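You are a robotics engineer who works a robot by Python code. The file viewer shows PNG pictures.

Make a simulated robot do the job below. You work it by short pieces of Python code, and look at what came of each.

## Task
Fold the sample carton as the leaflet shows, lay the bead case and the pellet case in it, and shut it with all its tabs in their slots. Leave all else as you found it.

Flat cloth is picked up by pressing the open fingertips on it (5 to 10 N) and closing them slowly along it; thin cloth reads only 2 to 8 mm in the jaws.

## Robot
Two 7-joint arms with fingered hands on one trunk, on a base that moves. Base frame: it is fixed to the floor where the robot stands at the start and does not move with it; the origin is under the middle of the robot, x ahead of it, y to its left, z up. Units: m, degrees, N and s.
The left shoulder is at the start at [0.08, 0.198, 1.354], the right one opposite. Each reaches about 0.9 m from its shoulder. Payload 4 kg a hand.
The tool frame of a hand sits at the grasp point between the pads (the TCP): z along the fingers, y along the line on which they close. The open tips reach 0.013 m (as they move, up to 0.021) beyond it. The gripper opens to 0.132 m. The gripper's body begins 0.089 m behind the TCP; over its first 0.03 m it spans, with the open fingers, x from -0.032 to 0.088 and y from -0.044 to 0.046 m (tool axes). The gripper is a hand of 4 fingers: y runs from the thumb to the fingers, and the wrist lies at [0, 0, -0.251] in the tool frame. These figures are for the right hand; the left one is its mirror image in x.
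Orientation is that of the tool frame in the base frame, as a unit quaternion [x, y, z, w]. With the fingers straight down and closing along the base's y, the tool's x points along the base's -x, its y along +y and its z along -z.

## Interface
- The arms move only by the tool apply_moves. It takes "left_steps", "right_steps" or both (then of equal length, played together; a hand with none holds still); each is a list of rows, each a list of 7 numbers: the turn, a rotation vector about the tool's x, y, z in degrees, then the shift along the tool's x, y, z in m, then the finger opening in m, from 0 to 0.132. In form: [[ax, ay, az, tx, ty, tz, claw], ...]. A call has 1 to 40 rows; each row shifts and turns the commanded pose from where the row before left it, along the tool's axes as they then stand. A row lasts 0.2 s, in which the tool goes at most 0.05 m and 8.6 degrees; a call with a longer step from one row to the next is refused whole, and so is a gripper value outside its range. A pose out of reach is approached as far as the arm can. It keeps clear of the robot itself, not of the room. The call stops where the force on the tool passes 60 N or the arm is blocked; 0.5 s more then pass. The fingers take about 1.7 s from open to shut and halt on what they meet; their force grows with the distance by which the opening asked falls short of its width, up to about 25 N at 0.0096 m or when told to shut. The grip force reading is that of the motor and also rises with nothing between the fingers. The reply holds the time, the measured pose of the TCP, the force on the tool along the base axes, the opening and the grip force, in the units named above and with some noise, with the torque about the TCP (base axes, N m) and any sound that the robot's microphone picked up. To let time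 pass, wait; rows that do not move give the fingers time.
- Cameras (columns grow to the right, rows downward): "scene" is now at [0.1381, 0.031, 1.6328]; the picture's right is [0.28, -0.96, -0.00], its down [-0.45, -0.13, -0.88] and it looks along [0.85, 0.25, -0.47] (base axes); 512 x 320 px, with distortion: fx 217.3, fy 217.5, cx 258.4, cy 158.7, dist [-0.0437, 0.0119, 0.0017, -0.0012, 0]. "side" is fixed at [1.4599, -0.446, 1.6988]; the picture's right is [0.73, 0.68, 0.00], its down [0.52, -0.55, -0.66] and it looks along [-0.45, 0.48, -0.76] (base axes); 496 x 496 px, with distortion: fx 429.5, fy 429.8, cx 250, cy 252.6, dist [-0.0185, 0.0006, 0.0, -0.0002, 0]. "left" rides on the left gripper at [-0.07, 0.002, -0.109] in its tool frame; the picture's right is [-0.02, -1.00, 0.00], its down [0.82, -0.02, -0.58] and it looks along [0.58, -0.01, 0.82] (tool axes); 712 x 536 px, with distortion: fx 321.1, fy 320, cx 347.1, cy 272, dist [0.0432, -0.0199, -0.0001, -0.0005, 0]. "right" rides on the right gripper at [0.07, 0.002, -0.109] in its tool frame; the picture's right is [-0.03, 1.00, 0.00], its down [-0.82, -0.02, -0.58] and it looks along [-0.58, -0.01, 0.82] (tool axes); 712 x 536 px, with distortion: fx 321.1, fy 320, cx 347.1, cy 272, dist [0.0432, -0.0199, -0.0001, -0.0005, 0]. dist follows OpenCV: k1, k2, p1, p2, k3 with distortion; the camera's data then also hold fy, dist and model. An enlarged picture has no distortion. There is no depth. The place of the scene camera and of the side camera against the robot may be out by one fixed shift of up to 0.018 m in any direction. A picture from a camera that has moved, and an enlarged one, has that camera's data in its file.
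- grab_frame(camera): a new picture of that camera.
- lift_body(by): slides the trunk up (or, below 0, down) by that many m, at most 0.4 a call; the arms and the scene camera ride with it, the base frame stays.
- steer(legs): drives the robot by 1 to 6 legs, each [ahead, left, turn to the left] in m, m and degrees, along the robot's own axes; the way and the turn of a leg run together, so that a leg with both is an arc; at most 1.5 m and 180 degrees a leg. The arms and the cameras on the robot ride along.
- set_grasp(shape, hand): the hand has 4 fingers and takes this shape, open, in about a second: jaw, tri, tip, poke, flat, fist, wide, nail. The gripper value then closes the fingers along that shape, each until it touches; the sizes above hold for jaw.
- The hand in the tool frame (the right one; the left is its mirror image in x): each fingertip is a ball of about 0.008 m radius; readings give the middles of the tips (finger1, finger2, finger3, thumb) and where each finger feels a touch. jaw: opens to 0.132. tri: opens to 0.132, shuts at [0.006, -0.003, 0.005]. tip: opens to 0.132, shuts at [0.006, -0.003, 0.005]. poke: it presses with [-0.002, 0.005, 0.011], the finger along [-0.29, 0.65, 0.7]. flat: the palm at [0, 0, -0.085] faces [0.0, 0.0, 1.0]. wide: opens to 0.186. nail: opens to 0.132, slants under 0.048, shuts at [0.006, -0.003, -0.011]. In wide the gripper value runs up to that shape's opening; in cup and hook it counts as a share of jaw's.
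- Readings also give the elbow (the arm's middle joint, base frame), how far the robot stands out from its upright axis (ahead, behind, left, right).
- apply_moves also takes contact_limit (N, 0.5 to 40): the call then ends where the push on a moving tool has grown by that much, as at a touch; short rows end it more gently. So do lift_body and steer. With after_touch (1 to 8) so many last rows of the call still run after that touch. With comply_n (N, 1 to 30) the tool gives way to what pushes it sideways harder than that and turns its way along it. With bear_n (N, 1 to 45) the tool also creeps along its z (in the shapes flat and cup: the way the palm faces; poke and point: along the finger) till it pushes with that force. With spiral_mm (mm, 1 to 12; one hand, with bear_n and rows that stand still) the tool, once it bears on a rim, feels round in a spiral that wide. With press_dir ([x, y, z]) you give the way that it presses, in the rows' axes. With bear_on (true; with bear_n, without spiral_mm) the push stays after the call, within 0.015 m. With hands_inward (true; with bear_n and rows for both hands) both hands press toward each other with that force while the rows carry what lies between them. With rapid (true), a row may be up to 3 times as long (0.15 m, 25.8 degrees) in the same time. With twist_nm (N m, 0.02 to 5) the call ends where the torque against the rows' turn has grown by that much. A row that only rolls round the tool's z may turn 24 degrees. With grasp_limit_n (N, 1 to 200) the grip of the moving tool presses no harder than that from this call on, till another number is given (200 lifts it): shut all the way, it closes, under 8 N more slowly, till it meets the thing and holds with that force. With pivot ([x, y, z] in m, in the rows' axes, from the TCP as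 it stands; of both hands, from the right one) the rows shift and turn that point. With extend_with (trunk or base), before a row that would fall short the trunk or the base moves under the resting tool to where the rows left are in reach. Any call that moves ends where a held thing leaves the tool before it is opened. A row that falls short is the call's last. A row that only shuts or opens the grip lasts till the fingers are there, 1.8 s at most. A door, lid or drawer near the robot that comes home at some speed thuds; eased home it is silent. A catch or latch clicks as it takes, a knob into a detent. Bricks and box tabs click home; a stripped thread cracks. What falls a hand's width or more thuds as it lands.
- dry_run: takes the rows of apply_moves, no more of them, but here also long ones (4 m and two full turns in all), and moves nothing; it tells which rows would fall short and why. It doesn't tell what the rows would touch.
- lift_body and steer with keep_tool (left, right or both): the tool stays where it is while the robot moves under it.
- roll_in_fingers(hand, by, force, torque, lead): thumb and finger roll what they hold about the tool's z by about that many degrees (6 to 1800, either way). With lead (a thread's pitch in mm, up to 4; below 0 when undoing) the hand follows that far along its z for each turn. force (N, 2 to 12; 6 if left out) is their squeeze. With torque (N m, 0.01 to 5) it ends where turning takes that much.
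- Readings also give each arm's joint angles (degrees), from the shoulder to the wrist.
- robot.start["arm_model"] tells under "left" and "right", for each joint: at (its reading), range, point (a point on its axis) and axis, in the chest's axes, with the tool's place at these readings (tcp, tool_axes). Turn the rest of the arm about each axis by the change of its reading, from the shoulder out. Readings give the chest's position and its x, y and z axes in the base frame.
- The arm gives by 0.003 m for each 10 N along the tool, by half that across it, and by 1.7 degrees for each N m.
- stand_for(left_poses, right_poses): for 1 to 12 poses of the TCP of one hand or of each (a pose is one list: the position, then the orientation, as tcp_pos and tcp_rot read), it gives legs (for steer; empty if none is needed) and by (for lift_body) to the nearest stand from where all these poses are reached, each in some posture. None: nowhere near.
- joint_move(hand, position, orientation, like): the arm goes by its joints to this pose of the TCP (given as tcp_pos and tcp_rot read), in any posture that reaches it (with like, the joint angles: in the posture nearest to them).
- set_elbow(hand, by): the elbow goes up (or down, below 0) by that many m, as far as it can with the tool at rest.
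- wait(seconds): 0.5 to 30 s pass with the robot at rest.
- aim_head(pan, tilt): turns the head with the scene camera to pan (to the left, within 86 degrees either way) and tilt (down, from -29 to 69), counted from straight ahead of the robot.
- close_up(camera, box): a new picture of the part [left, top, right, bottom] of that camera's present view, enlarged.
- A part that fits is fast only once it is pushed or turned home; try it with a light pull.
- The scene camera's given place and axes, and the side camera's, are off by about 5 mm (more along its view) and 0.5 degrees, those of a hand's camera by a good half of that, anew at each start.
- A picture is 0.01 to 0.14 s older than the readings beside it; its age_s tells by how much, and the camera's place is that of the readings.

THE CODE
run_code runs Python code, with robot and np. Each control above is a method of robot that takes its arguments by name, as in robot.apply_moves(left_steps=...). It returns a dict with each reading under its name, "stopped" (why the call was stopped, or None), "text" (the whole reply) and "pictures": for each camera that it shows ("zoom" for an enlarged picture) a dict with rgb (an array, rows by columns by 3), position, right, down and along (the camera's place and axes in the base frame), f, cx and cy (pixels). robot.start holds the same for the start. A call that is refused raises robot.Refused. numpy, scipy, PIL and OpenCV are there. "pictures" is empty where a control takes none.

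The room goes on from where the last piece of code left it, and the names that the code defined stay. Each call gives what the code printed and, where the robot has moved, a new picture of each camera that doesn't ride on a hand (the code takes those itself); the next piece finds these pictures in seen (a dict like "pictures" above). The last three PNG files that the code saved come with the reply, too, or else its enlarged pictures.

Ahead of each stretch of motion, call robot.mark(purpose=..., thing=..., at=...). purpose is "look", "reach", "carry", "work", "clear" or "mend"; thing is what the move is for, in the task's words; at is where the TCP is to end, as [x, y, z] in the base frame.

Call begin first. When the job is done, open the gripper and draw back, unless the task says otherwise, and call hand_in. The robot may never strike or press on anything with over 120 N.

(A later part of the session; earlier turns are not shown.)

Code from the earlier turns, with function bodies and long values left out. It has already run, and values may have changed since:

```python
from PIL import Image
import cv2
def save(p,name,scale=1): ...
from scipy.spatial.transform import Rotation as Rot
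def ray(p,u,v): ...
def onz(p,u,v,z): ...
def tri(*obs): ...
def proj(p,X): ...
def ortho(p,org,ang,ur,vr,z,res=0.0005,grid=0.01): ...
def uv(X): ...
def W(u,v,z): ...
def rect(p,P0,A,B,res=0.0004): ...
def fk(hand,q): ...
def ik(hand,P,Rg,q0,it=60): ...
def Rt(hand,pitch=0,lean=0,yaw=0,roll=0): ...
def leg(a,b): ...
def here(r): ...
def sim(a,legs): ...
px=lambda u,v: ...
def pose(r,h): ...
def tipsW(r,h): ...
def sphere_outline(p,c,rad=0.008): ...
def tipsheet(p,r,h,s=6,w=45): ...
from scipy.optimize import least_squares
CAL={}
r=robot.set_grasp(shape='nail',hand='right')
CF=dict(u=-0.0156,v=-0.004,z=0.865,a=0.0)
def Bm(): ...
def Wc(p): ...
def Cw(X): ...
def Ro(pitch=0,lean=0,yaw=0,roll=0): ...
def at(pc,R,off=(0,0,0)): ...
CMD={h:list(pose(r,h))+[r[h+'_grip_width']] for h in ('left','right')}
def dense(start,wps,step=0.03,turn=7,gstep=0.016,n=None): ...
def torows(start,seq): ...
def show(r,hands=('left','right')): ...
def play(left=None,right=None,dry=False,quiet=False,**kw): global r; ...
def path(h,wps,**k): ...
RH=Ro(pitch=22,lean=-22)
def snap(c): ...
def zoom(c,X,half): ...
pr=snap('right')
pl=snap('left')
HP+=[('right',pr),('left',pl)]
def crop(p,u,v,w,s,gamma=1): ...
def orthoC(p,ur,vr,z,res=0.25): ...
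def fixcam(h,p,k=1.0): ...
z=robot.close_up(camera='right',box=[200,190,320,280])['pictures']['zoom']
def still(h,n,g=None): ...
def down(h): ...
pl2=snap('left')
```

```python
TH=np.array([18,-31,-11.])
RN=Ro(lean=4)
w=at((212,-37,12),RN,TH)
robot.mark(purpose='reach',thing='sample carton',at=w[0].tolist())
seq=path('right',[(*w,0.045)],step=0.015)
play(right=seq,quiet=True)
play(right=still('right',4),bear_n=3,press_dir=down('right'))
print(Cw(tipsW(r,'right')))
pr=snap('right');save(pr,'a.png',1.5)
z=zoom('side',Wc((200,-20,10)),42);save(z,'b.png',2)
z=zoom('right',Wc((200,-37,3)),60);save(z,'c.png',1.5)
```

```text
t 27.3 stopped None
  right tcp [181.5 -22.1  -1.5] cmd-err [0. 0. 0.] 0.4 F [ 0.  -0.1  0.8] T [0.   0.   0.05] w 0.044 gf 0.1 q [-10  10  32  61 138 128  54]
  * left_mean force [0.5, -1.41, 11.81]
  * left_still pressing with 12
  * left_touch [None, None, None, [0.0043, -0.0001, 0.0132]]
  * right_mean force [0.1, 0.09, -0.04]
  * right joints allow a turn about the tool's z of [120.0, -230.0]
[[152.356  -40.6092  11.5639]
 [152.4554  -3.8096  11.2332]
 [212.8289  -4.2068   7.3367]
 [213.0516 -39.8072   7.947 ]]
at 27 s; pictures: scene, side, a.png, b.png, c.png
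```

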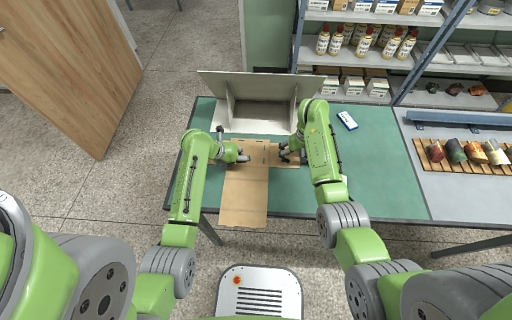

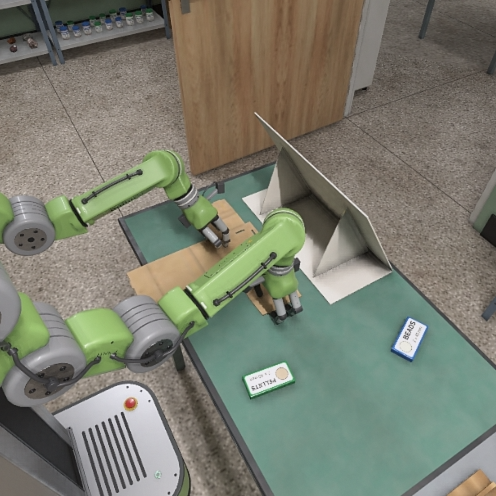

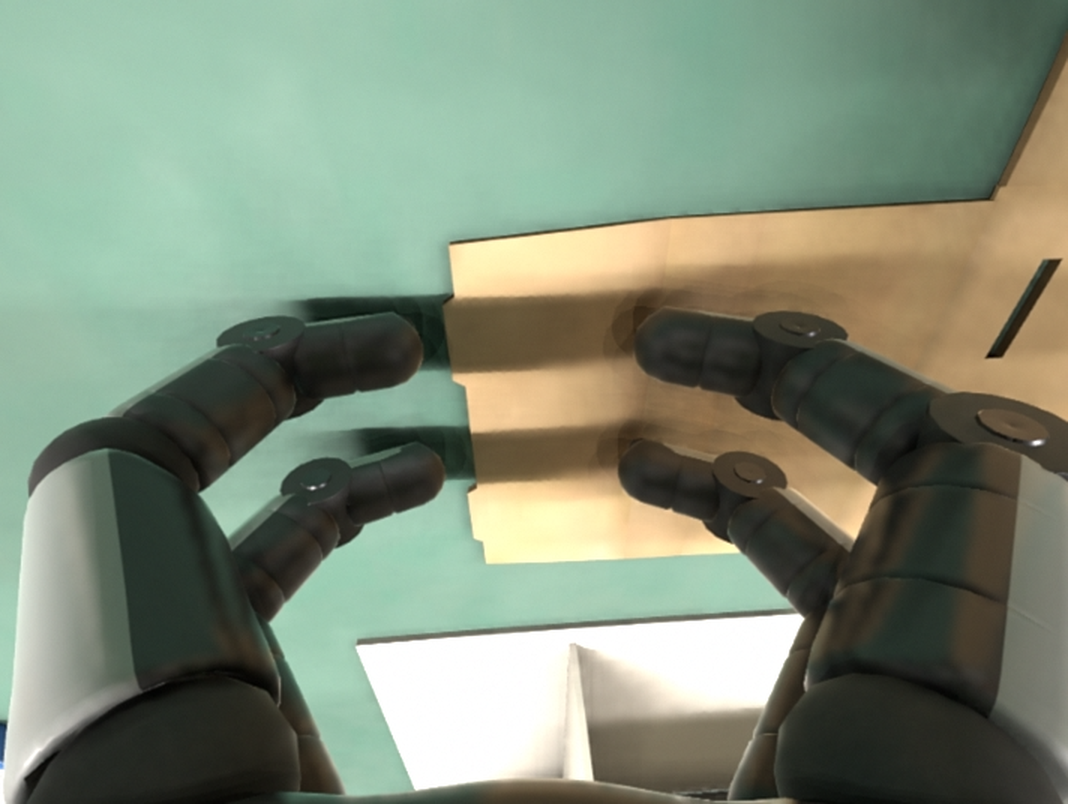

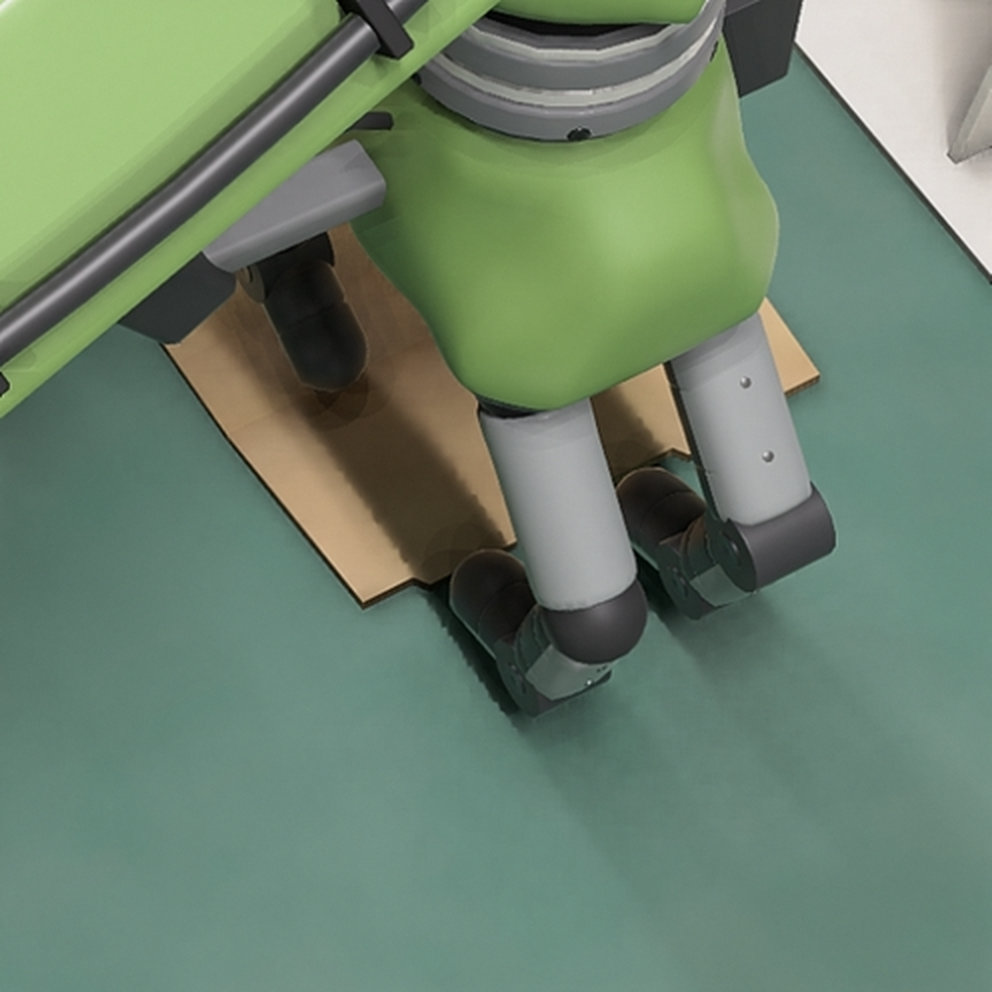

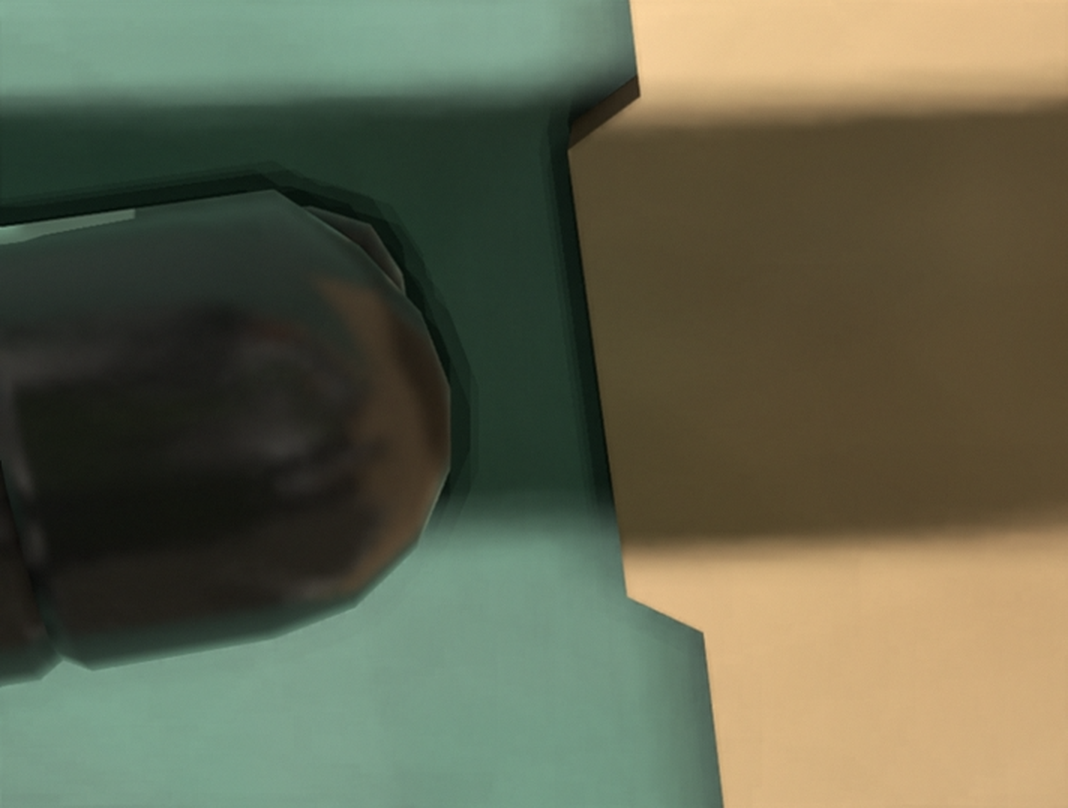

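```python
def sh(h,d,base=None): return (CMD[h][0] if base is None else base)+Bm()@np.array(d,float)/1000
robot.mark(purpose='work',thing='sample carton',at=sh('right',(-9,0,-1)).tolist())
seq=still('right',3)+path('right',[(sh('right',(-9,0,0)),RN,0.045)],n=6)
seq+= [seq[-1]]*2
play(right=seq,bear_n=3,press_dir=down('right'))
print(Cw(tipsW(r,'right')))
z=zoom('right',Wc((200,-37,3)),60);save(z,'a.png',1.5)
z=zoom('side',Wc((200,-20,10)),42);save(z,'b.png',2)
z=zoom('left',Wc((190,-20,5)),60);save(z,'c.png',1.5)
```

```text
t 29.7 stopped None
  right tcp [173.8 -21.1  -3.8] cmd-err [0. 0. 0.] 0.3 F [3.7 0.7 4.1] T [-0.   -0.09  0.03] w 0.047 gf 0.0 q [-11  10  31  61 139 127  56]
  * left_mean force [-0.24, -1.09, 12.16]
  * left_still pressing with 12
  * left_touch [None, None, None, [0.0055, 0.0005, 0.0126]]
  * right_mean force [3.31, -1.43, 3.81]
  * right_touch [None, None, [-0.0174, -0.0272, -0.0021], [0.0175, -0.0258, -0.0049]]
  * right joints allow a turn about the tool's z of [120.0, -230.0]
[[144.8767 -39.8099   9.2701]
 [144.7755  -3.009    9.1365]
 [205.6546  -3.1571   5.2844]
 [205.5534 -38.6585   5.437 ]]
at 30 s; pictures: scene, side, a.png, b.png, c.png
```

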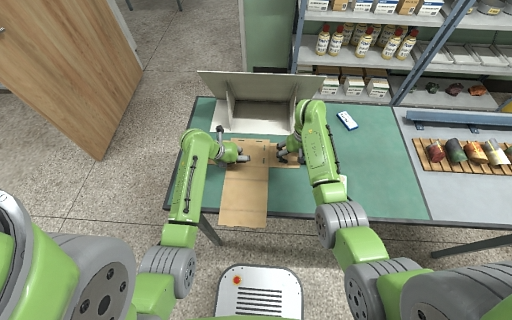

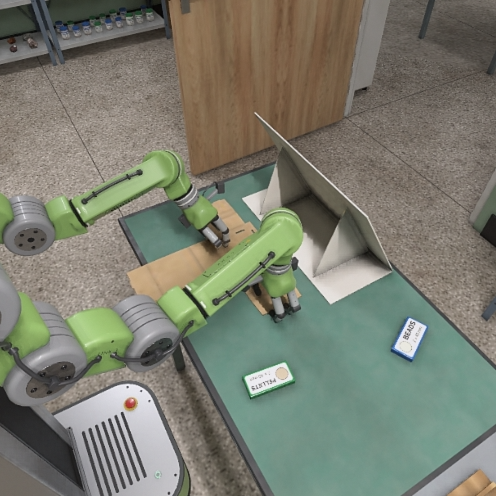

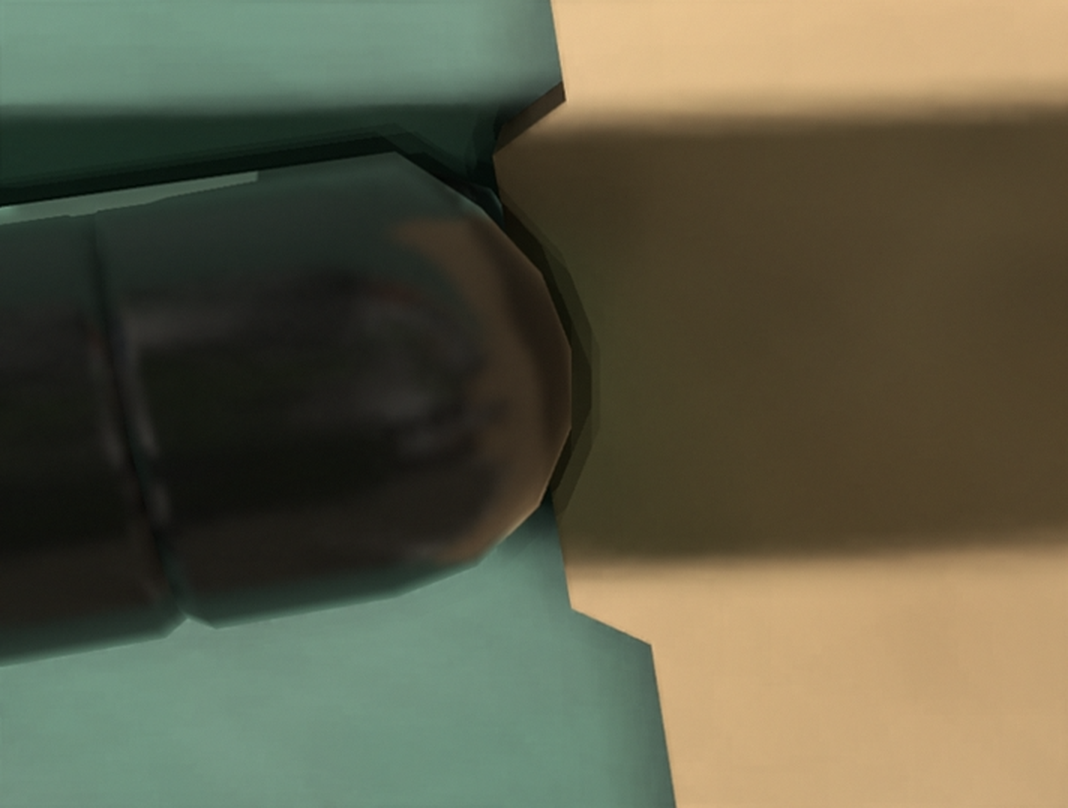

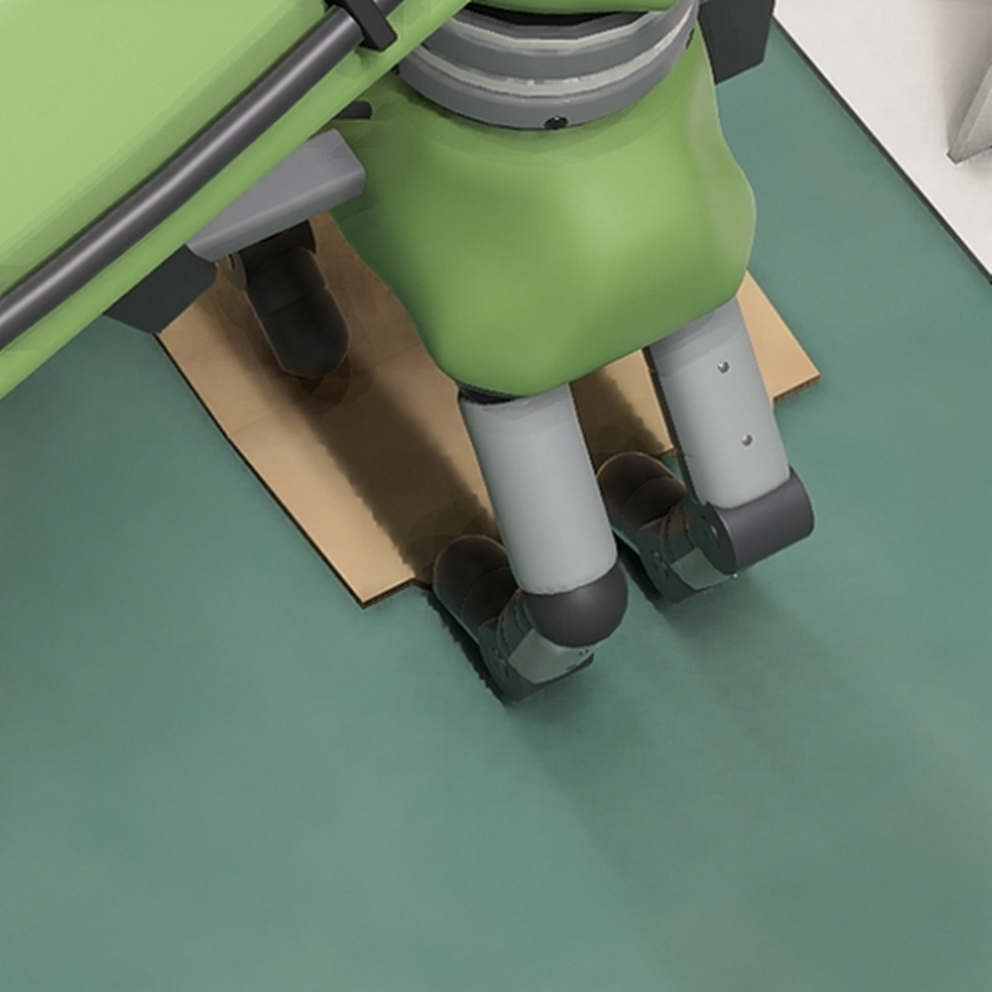

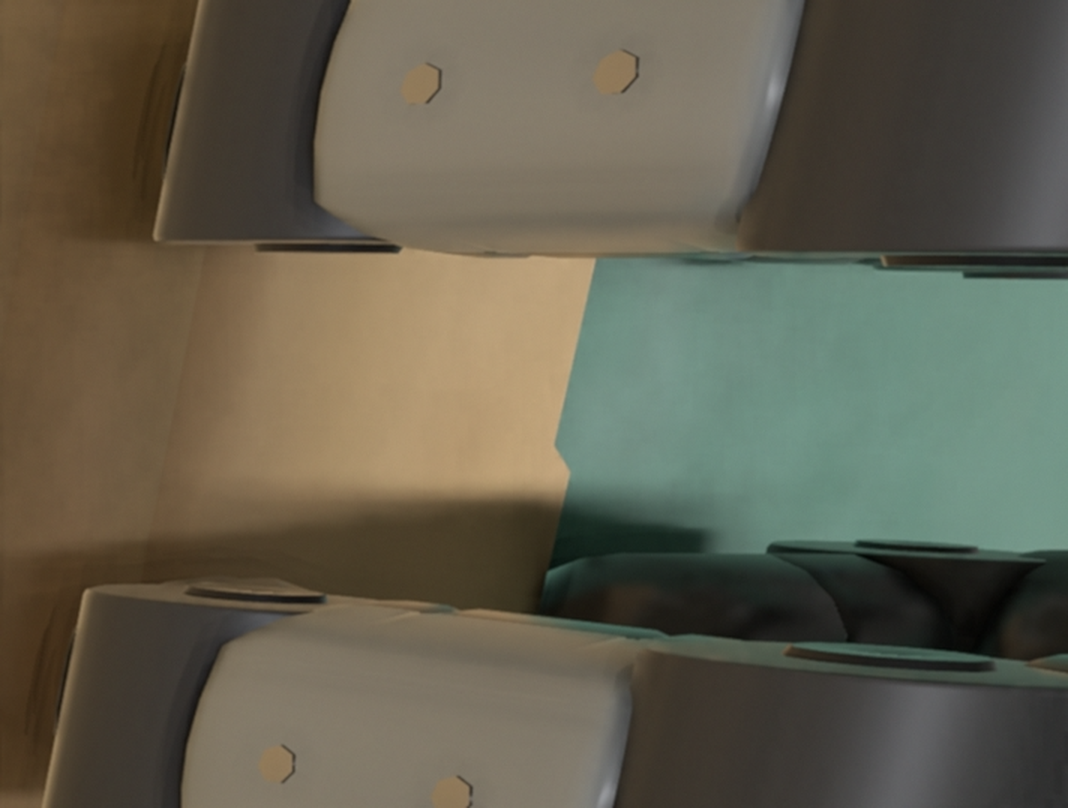

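```python
seq=path('right',[(sh('right',(-2.5,0,0)),RN,0.045)],n=3)
seq+= [seq[-1]]*2
play(right=seq,bear_n=3,press_dir=down('right'))
print(Cw(tipsW(r,'right')),r['right_fingertips'])
z=zoom('right',Wc((200,-37,3)),60);save(z,'a.png',1.5)
z=zoom('side',Wc((200,-20,10)),42);save(z,'b.png',2)
```

```text
t 31.1 stopped None
  right tcp [173.2 -21.3  -6. ] cmd-err [0. 0. 0.] 0.3 F [ 6.2 -0.3  3.4] T [-0.08 -0.09  0.14] w 0.0466 gf 0.1 q [-11  10  31  61 139 127  56]
  * left_mean force [-0.4, -1.57, 11.94]
  * left_still pressing with 12
  * left_touch [None, None, None, [0.0063, 0.0011, 0.0127]]
  * right_mean force [6.09, -2.06, 3.84]
  * right_touch [None, None, None, [0.0178, -0.028, -0.0046]]
  * right joints allow a turn about the tool's z of [120.0, -240.0]
[[144.2327 -40.0265   7.1081]
 [144.0691  -3.2264   6.8735]
 [203.5611  -3.3849   1.7384]
 [205.3149 -38.5786   1.8702]] [[0.0186, 0.0298, -0.0112], [-0.0182, 0.0298, -0.0109], [-0.0178, -0.0299, -0.0097], [0.0174, -0.0315, -0.01]]
at 31 s; pictures: scene, side, a.png, b.png
```

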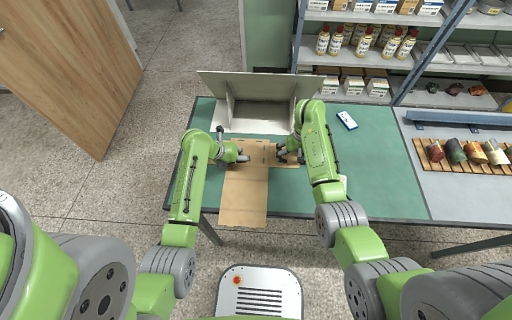

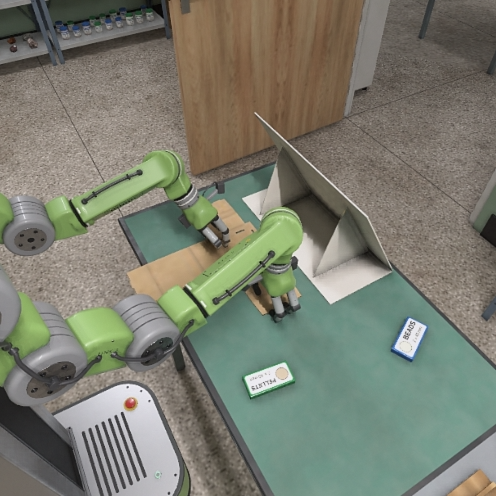

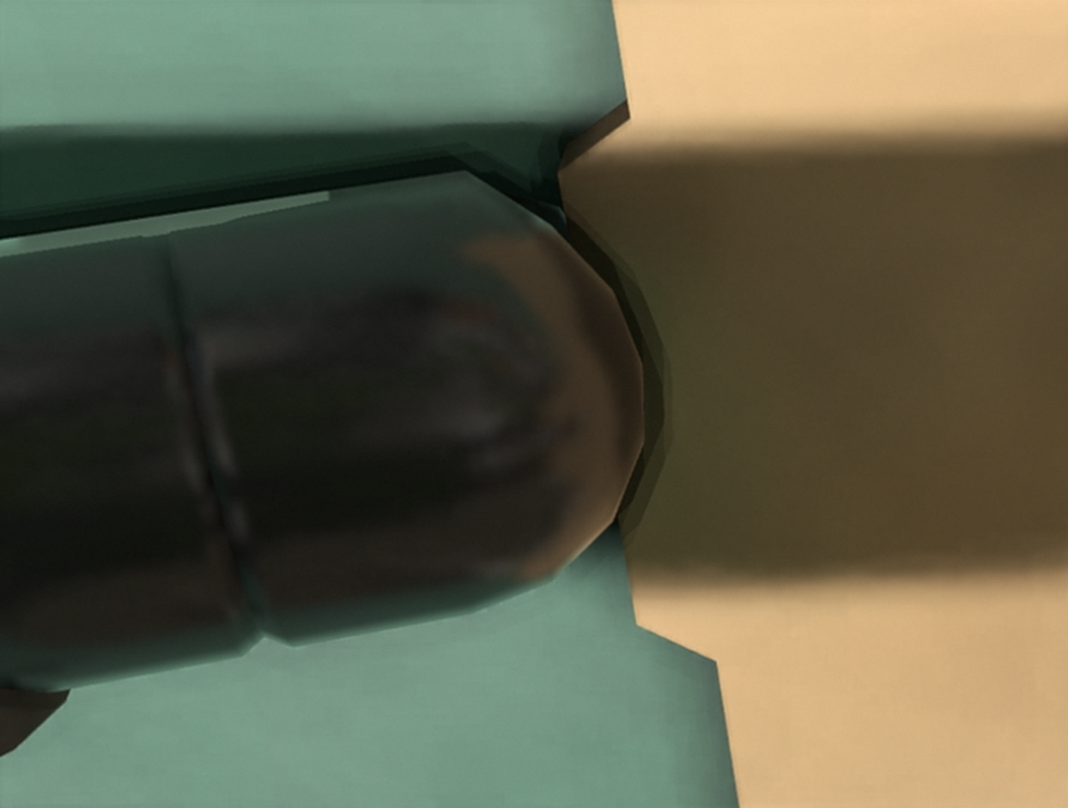

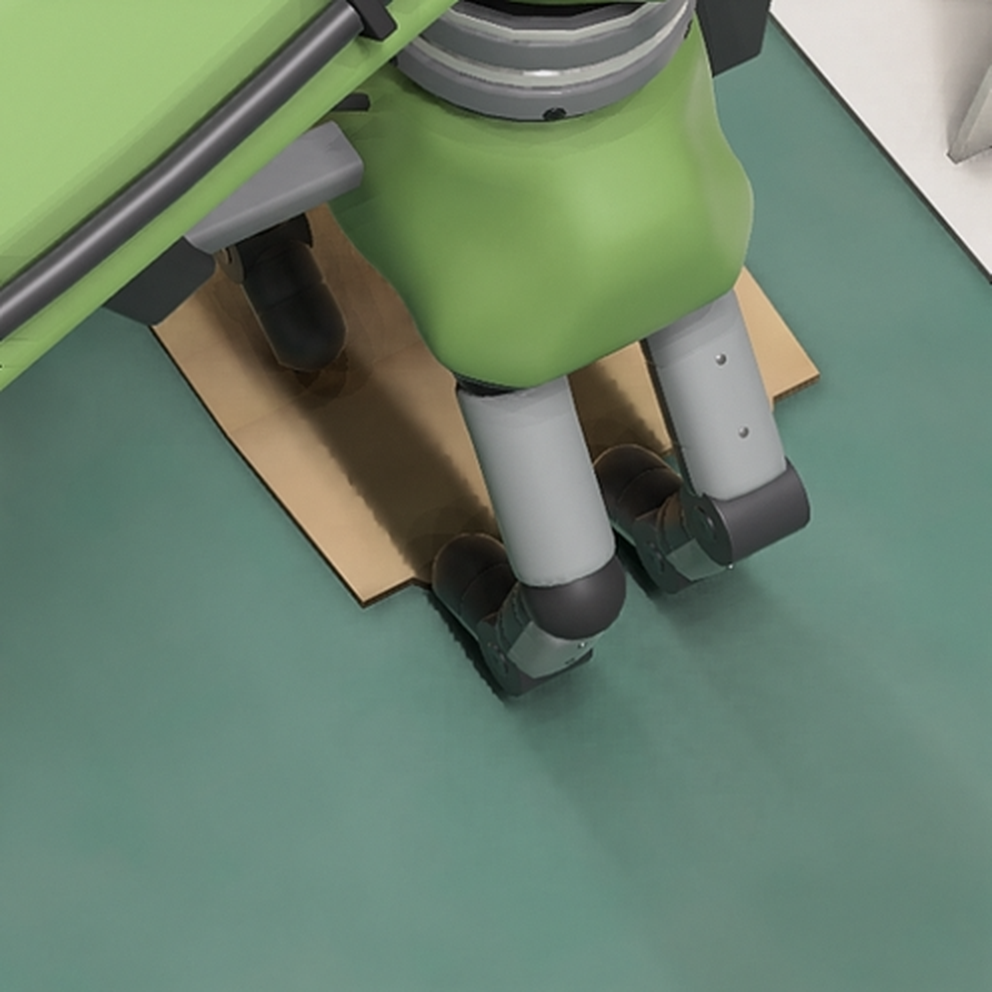

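```python
seq=path('right',[(sh('right',(-0.6,0,10)),RN,0.045)],n=5)
seq+= [seq[-1]]*2
play(right=seq)
print(Cw(tipsW(r,'right')),r['right_fingertips'])
z=zoom('right',Wc((200,-37,10)),60);save(z,'a.png',1.5)
z=zoom('side',Wc((170,-20,10)),42);save(z,'b.png',2)
```

```text
t 32.7 stopped None
  right tcp [171.8 -22.1   4.1] cmd-err [-0.7 -0.8  0.1] 0.4 F [ 7.2  1.  -0.2] T [-0.05  0.02  0.13] w 0.0442 gf 0.1 q [-11  10  33  61 137 129  54]
  * left_mean force [-2.77, 0.1, 12.48]
  * left_still pressing with 12
  * left_touch [None, None, None, [0.005, 0.0016, 0.0129]]
  * right_mean force [7.24, -1.23, 0.66]
  * right_touch [None, None, None, [0.0174, -0.0253, -0.0029]]
  * right joints allow a turn about the tool's z of [120.0, -230.0]
[[142.9868 -40.9418  17.2308]
 [142.7214  -4.142   17.0437]
 [203.0358  -3.9256  12.2576]
 [203.3871 -40.4288  13.7426]] [[0.0186, 0.0298, -0.0112], [-0.0182, 0.0298, -0.0109], [-0.018, -0.0307, -0.0102], [0.0185, -0.0307, -0.0118]]
at 33 s; pictures: scene, side, a.png, b.png
```

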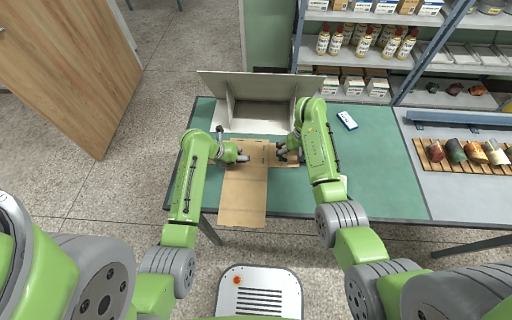

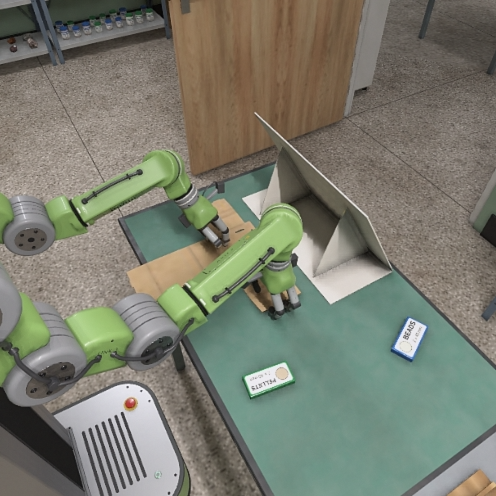

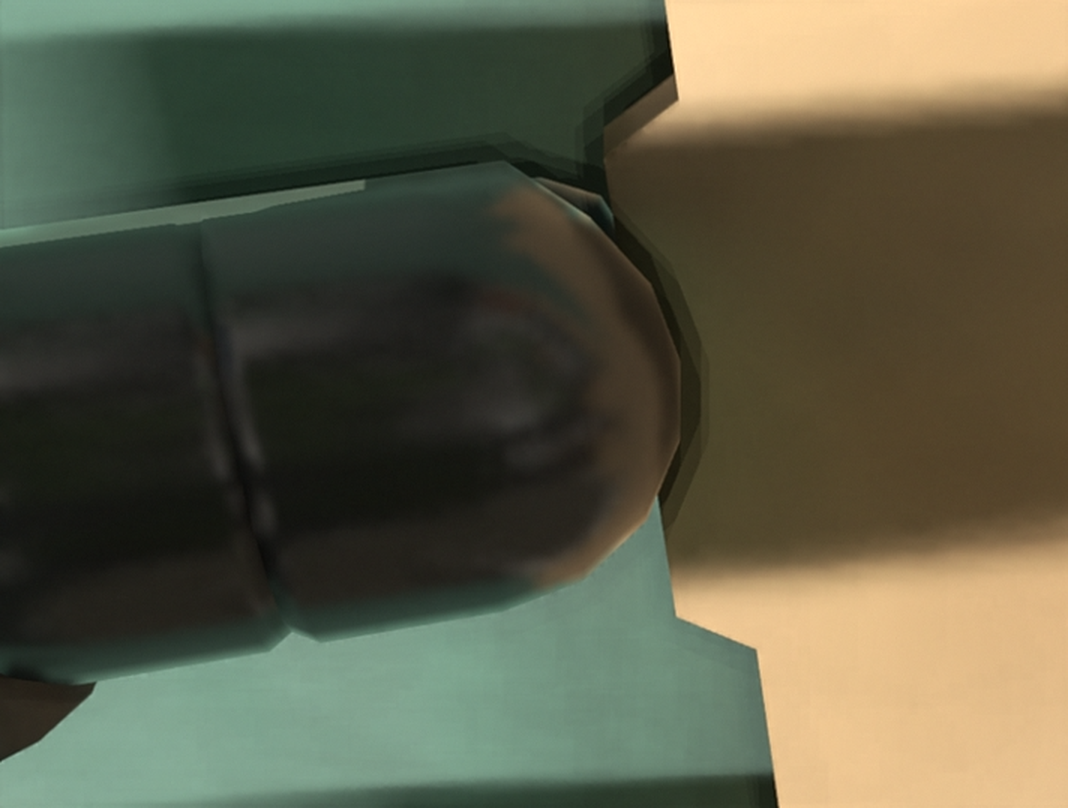

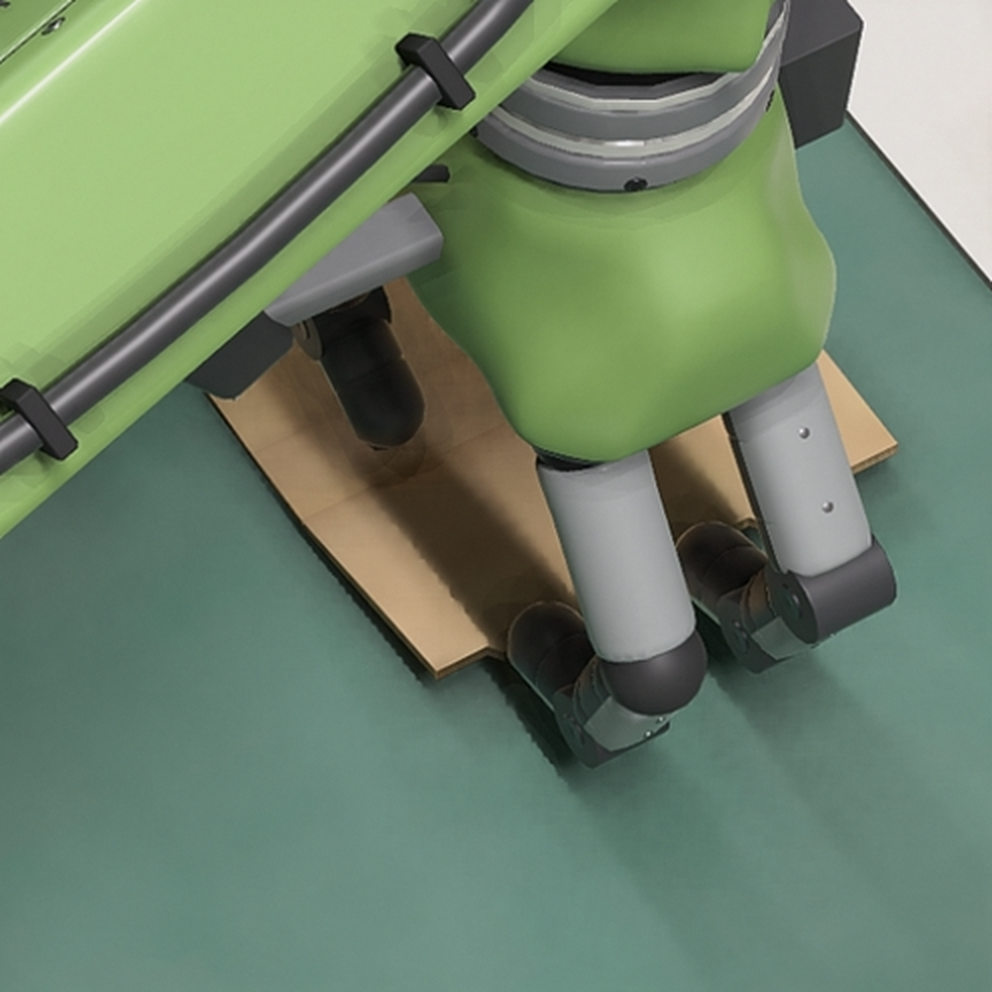

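```python
NT=np.array([17.5,-25.3,-2.9])
def cmdpt(h,off): return Cw(CMD[h][0]+CMD[h][1]@np.array(off)/1000)
c=cmdpt('right',NT);print(c)
H1=np.array([78.5,0.3]);rad0=np.hypot(c[0]-H1[0],c[2]-H1[1]);an0=np.degrees(np.arctan2(c[2]-H1[1],c[0]-H1[0]));print(rad0,an0)
def pol(rad,an,v,H=H1,sg=1): return (H[0]+sg*rad*np.cos(np.radians(an)),v,H[1]+rad*np.sin(np.radians(an)))
vN=c[1]
wps=[(*at(pol(rad0-1.5*s,an0+(18-an0)*s,vN),Ro(lean=4-8*s),NT),0.045) for s in np.linspace(0,1,7)[1:]]
robot.mark(purpose='work',thing='sample carton',at=wps[-1][0].tolist())
play(right=wps+[wps[-1]]*3)
print(r['right_fingertips'])
z=zoom('right',Wc(pol(rad0,18,vN)),60);save(z,'a.png',1.5)
z=zoom('scene',Wc((130,-20,20)),43);save(z,'b.png',2)
save(snap('right'),'c.png',1.5)
```

```text
[197.9969 -38.7903   5.1281]
119.5943820774355 2.313693757048771
t 34.6 stopped None
  right tcp [164.7 -20.2  32.2] cmd-err [-1.1  1.1  0.1] 0.3 F [ 5.5 -0.9  1.7] T [-0.01 -0.02  0.11] w 0.044 gf 0.2 q [-16  11  38  58 124 136  53]
  * left_mean force [-4.07, 1.22, 11.94]
  * left_still pressing with 12
  * left_touch [None, None, None, [0.0056, 0.0001, 0.0134]]
  * right_mean force [4.67, -2.49, 1.47]
  * right_touch [None, None, None, [0.0188, -0.025, -0.0015]]
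  * right joints allow a turn about the tool's z of [120.0, -240.0]
[[0.0186, 0.0298, -0.0112], [-0.0182, 0.0298, -0.0109], [-0.018, -0.0307, -0.0102], [0.0186, -0.0306, -0.01]]
at 35 s; pictures: scene, side, a.png, b.png, c.png
```

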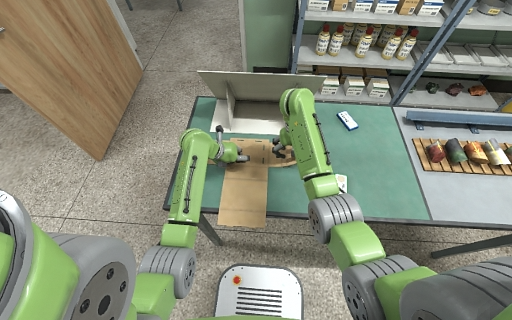

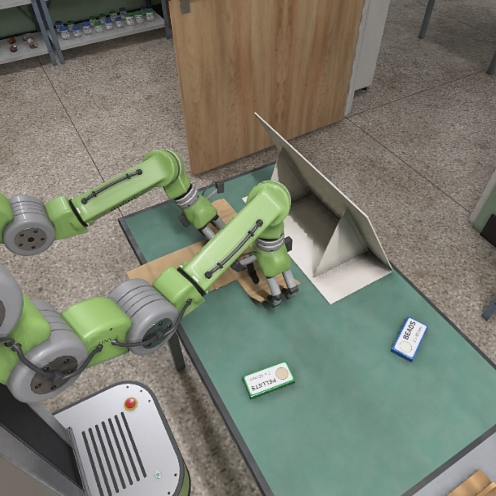

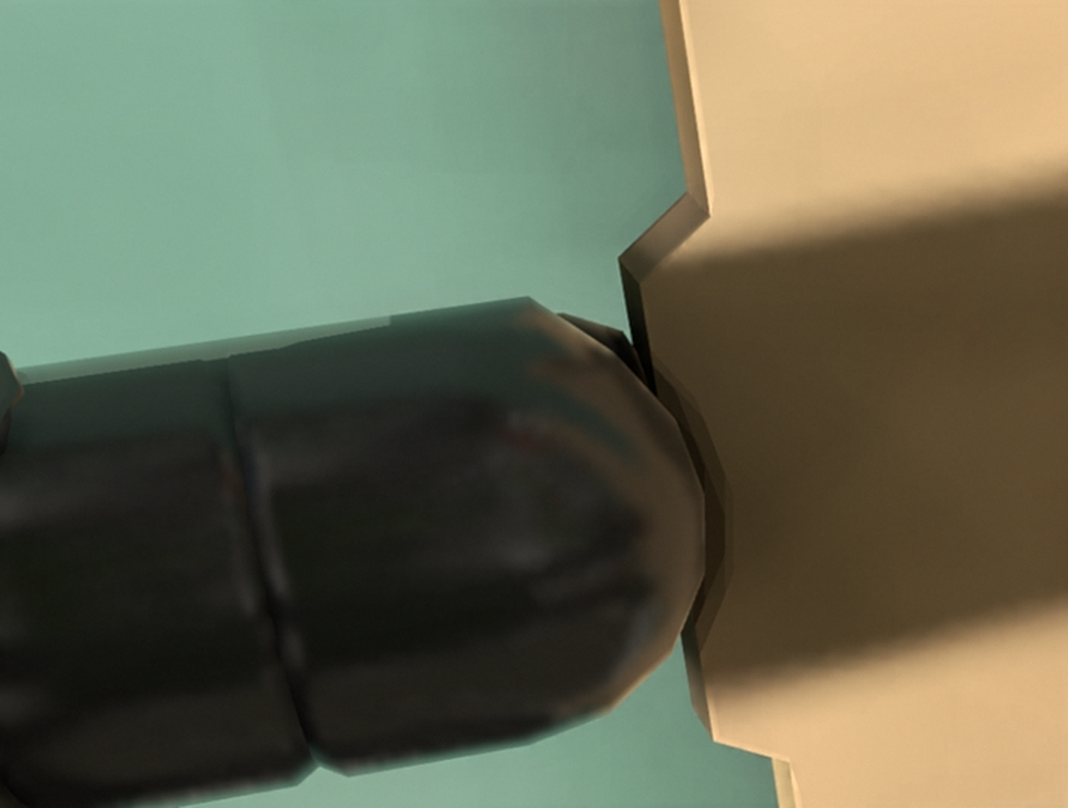

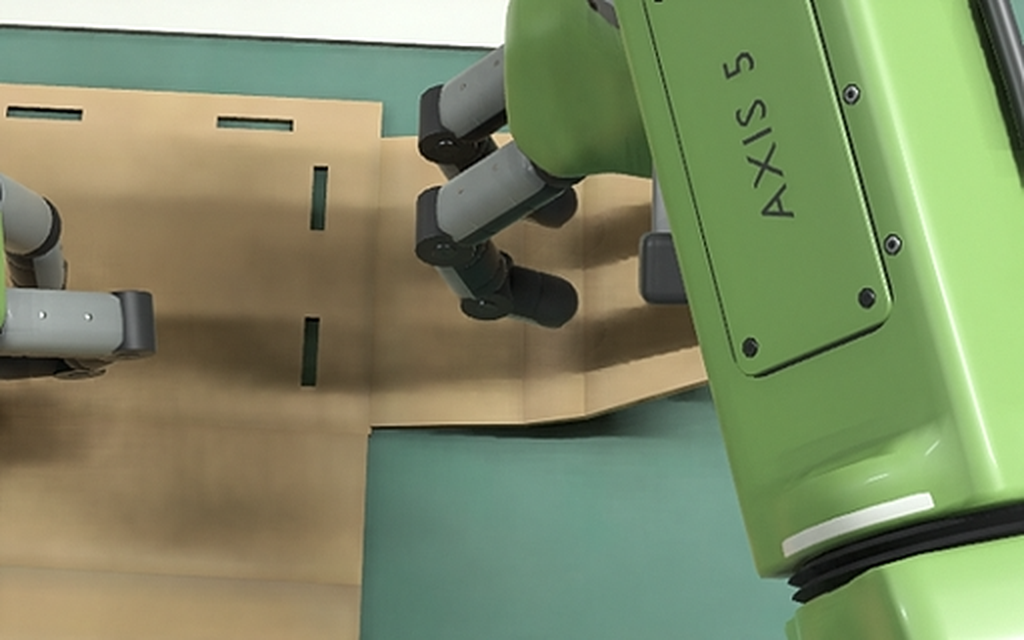

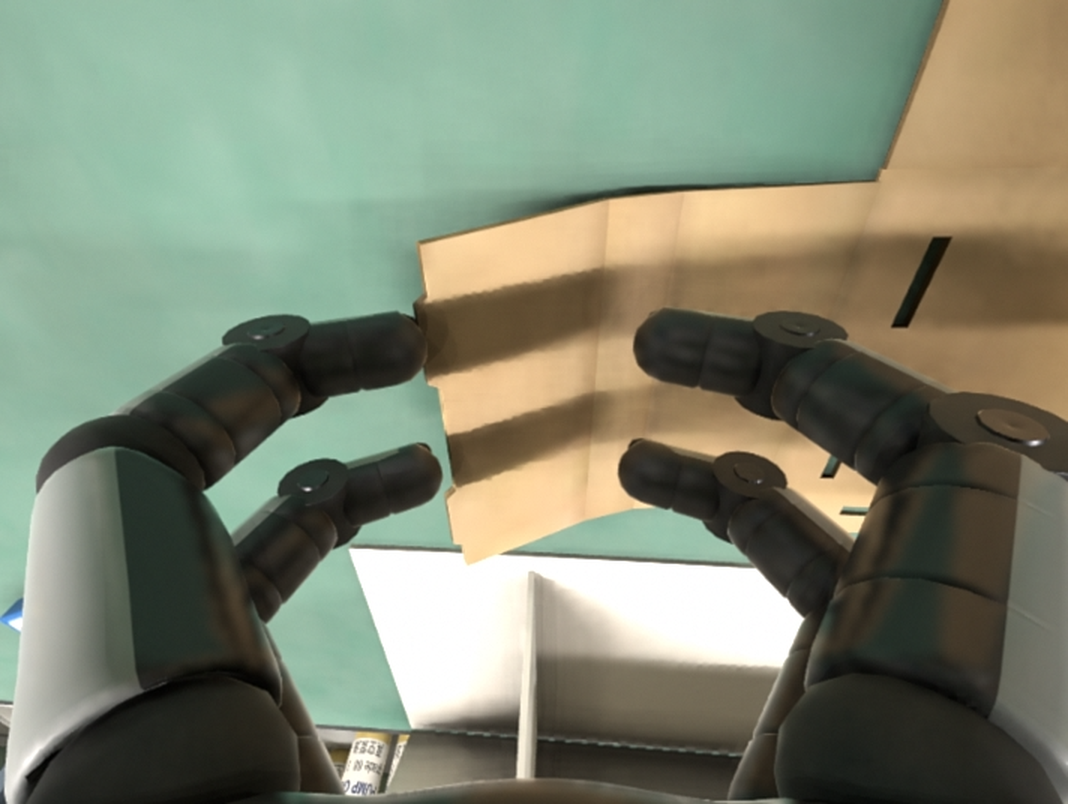

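```python
G=dict(hw=78.3,wo=48.0,ws=20.0,wi=46.5,tab=3.0,wv=55.9,tv=52.7,bv=59.0,fe=70.7,su=58.9,hb=54.0,ll=118.0,fl=50.5,t=2.5)
def chain(o,angs,lens,sg):
    P=[np.array(o,float)];a=0;A=[]
    for c,l in zip(angs,lens):
        a+=np.radians(c);P.append(P[-1]+l*np.array([sg*np.cos(a),np.sin(a)]));A.append(a)
    return P,A
def model(S,side=1.0):
    """named points (mm, carton's own frame); side=+1 inner face, -1 outer face, 0 mid"""
    N={};E=[];t=G['t']/2
    for nm,sg in (('R',1),('L',-1)):
        c=S[nm];P,A=chain((sg*G['hw'],t),list(c)+[0],[G['wo'],G['ws'],G['wi'],G['tab']],sg)
        n=lambda a:np.array([-sg*np.sin(a),np.cos(a)])*t*side
        aa=[A[0]/2,(A[0]+A[1])/2,(A[1]+A[2])/2,A[2],A[2]]
        Q=[p+n(a) for p,a in zip(P,aa)]
        for s,k in ((-1,'b'),(1,'f')):
            for i,(nn,v) in enumerate((('1',G['wv']),('2',G['wv']),('3',G['wv']),('4',G['tv']))): N[nm+nn+k]=np.array([Q[i][0],s*v,Q[i][1]])
            for nn,i,v in (('to0',3,42),('to',4,40.2),('ti',4,19.6),('ti0',3,17.8)): N[nm+nn+k]=np.array([Q[i][0],s*v,Q[i][1]])
            E.append([nm+x+k for x in ('1','2','3','4','to0','to','ti','ti0')])
            for nn,du,v in (('so1',2.25,42.6),('so2',2.25,17.2),('si2',-2.25,17.2),('si1',-2.25,42.6)): N[nm+nn+k]=np.array([sg*(G['su']+du),s*v,G['t']])
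            E.append([nm+x+k for x in ('so1','so2','si2','si1','so1')])
        E+=[[nm+x+'b',nm+x+'f'] for x in ('1','2','3','ti0')]
    P,A=chain((-G['bv'],t),list(S['B'])+[0],[G['hb'],G['ll'],G['fl'],G['tab']],-1)
    aa=[A[0]/2,(A[0]+A[1])/2,(A[1]+A[2])/2,A[2],A[2]]
    Q=[p+np.array([np.sin(a),np.cos(a)])*t*side for p,a in zip(P,aa)]
    for s,k in ((-1,'l'),(1,'r')):
        for i,(nn,u) in enumerate((('1',78.5),('2',78.5),('3',78.5),('4',77))): N['B'+nn+k]=np.array([s*u,Q[i][0],Q[i][1]])
        for nn,i,u in (('to0',3,47.8),('to',4,46),('ti',4,25.2),('ti0',3,23.4)): N['B'+nn+k]=np.array([s*u,Q[i][0],Q[i][1]])
        E.append(['B'+x+k for x in ('1','2','3','4','to0','to','ti','ti0')])
        for nn,dv,u in (('so1',2.25,48.4),('so2',2.25,22.9),('si2',-2.25,22.9),('si1',-2.25,48.4)): N['F'+nn+k]=np.array([s*u,G['bv']+dv,G['t']])
        E.append(['F'+x+k for x in ('so1','so2','si2','si1','so1')])
        N['F'+k]=np.array([s*78.5,G['fe'],G['t']]);E.append(['B1'+k,'F'+k])
    E+=[['B'+x+'l','B'+x+'r'] for x in ('1','2','3','ti0')]+[['Fl','Fr']]
    return N,E
CF.update(u=CF['u']+0.0035,v=CF['v']-0.0065,z=CF['z']-0.001)
ST=dict(R=[2,16,16],L=[0,0,0],B=[0,0,0],pose=[0,0,0,0])
def mW(S,X):
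    du,dv,dz,da=S['pose'];return Wc(Rot.from_euler('z',da,degrees=True).apply(X)+[du,dv,dz])
def overlay(p,S,name,scale=1.5,side=1,gamma=1):
    im=cv2.resize(p['rgb'],None,fx=scale,fy=scale,interpolation=cv2.INTER_CUBIC);im=(255*(im/255.)**gamma).astype(np.uint8);N,E=model(S,side)
    for e in E:
        for a,b in zip(e[:-1],e[1:]):
            X=np.array([mW(S,N[a]+(N[b]-N[a])*s) for s in np.linspace(0,1,8)]);d=X-p['position'];d/=np.linalg.norm(d,axis=1)[:,None]
            X=X[d@p['along']>0.55]
            if len(X)>1: cv2.polylines(im,[(((proj(p,X)+0.5)*scale-0.5)*8).round().astype(np.int32)],False,(255,0,0),1,cv2.LINE_AA,3)
    Image.fromarray(im).save(name)
import copy
def fit(S,obs,free,side=1,prior=None):
    """obs: (pic,scale,{name:(x,y)}); free: list of (key,index)"""
    def mk(x):
        T=copy.deepcopy(S)
        for (k,i),v in zip(free,x): T[k][i]=float(v)
        return T
    x0=np.array([S[k][i] for k,i in free],float)
    def res(x):
        T=mk(x);NN={s:model(T,s)[0] for s in (1,0,-1)};e=[]
        for p,sc,D in obs:
            for n,xy in D.items():
                s=side
                if n[-1] in '+-=': s={'+':1,'-':-1,'=':0}[n[-1]];n=n[:-1]
                e+=list(proj(p,mW(T,NN[s][n]))[0]-((np.array(xy)+0.5)/sc-0.5))
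        return np.r_[e,(x-x0)/(prior if prior is not None else 100)]
    s=least_squares(res,x0);T=mk(s.x);print({k:np.round(v,1).tolist() for k,v in T.items()},'res',np.round(s.fun[:-len(x0)],1));return T
PO=[('pose',i) for i in range(4)]
ANG=lambda k:[(k,i) for i in range(3)]
pr=fixcam('right',snap('right'));pl=fixcam('left',snap('left'))
T=fit(ST,[(pr,1.5,{'R1b':(879,181),'R2b':(682,192),'R3b':(609,199),'R4b':(421,243),'R4f':(469,563),'Rsi1b':(951,238),'Rso1b':(933,238),'Rsi2b':(908,326),'Rso2b':(892,326)})],PO+ANG('R'))
overlay(pr,T,'a.png');overlay(pl,T,'b.png')
```

```text
{'R': [5.0, 16.5, 8.3], 'L': [0, 0, 0], 'B': [0, 0, 0], 'pose': [-3.1, 0.5, -1.4, 0.5]} res [ 1.3  0.5  0.2 -0.6 -0.2  0.3  0.1  0.5 -0.2 -0.3 -0.1 -1.2 -0.8 -1.   0.   0.9 -0.7  0.9]
at 35 s; pictures: a.png, b.png
```

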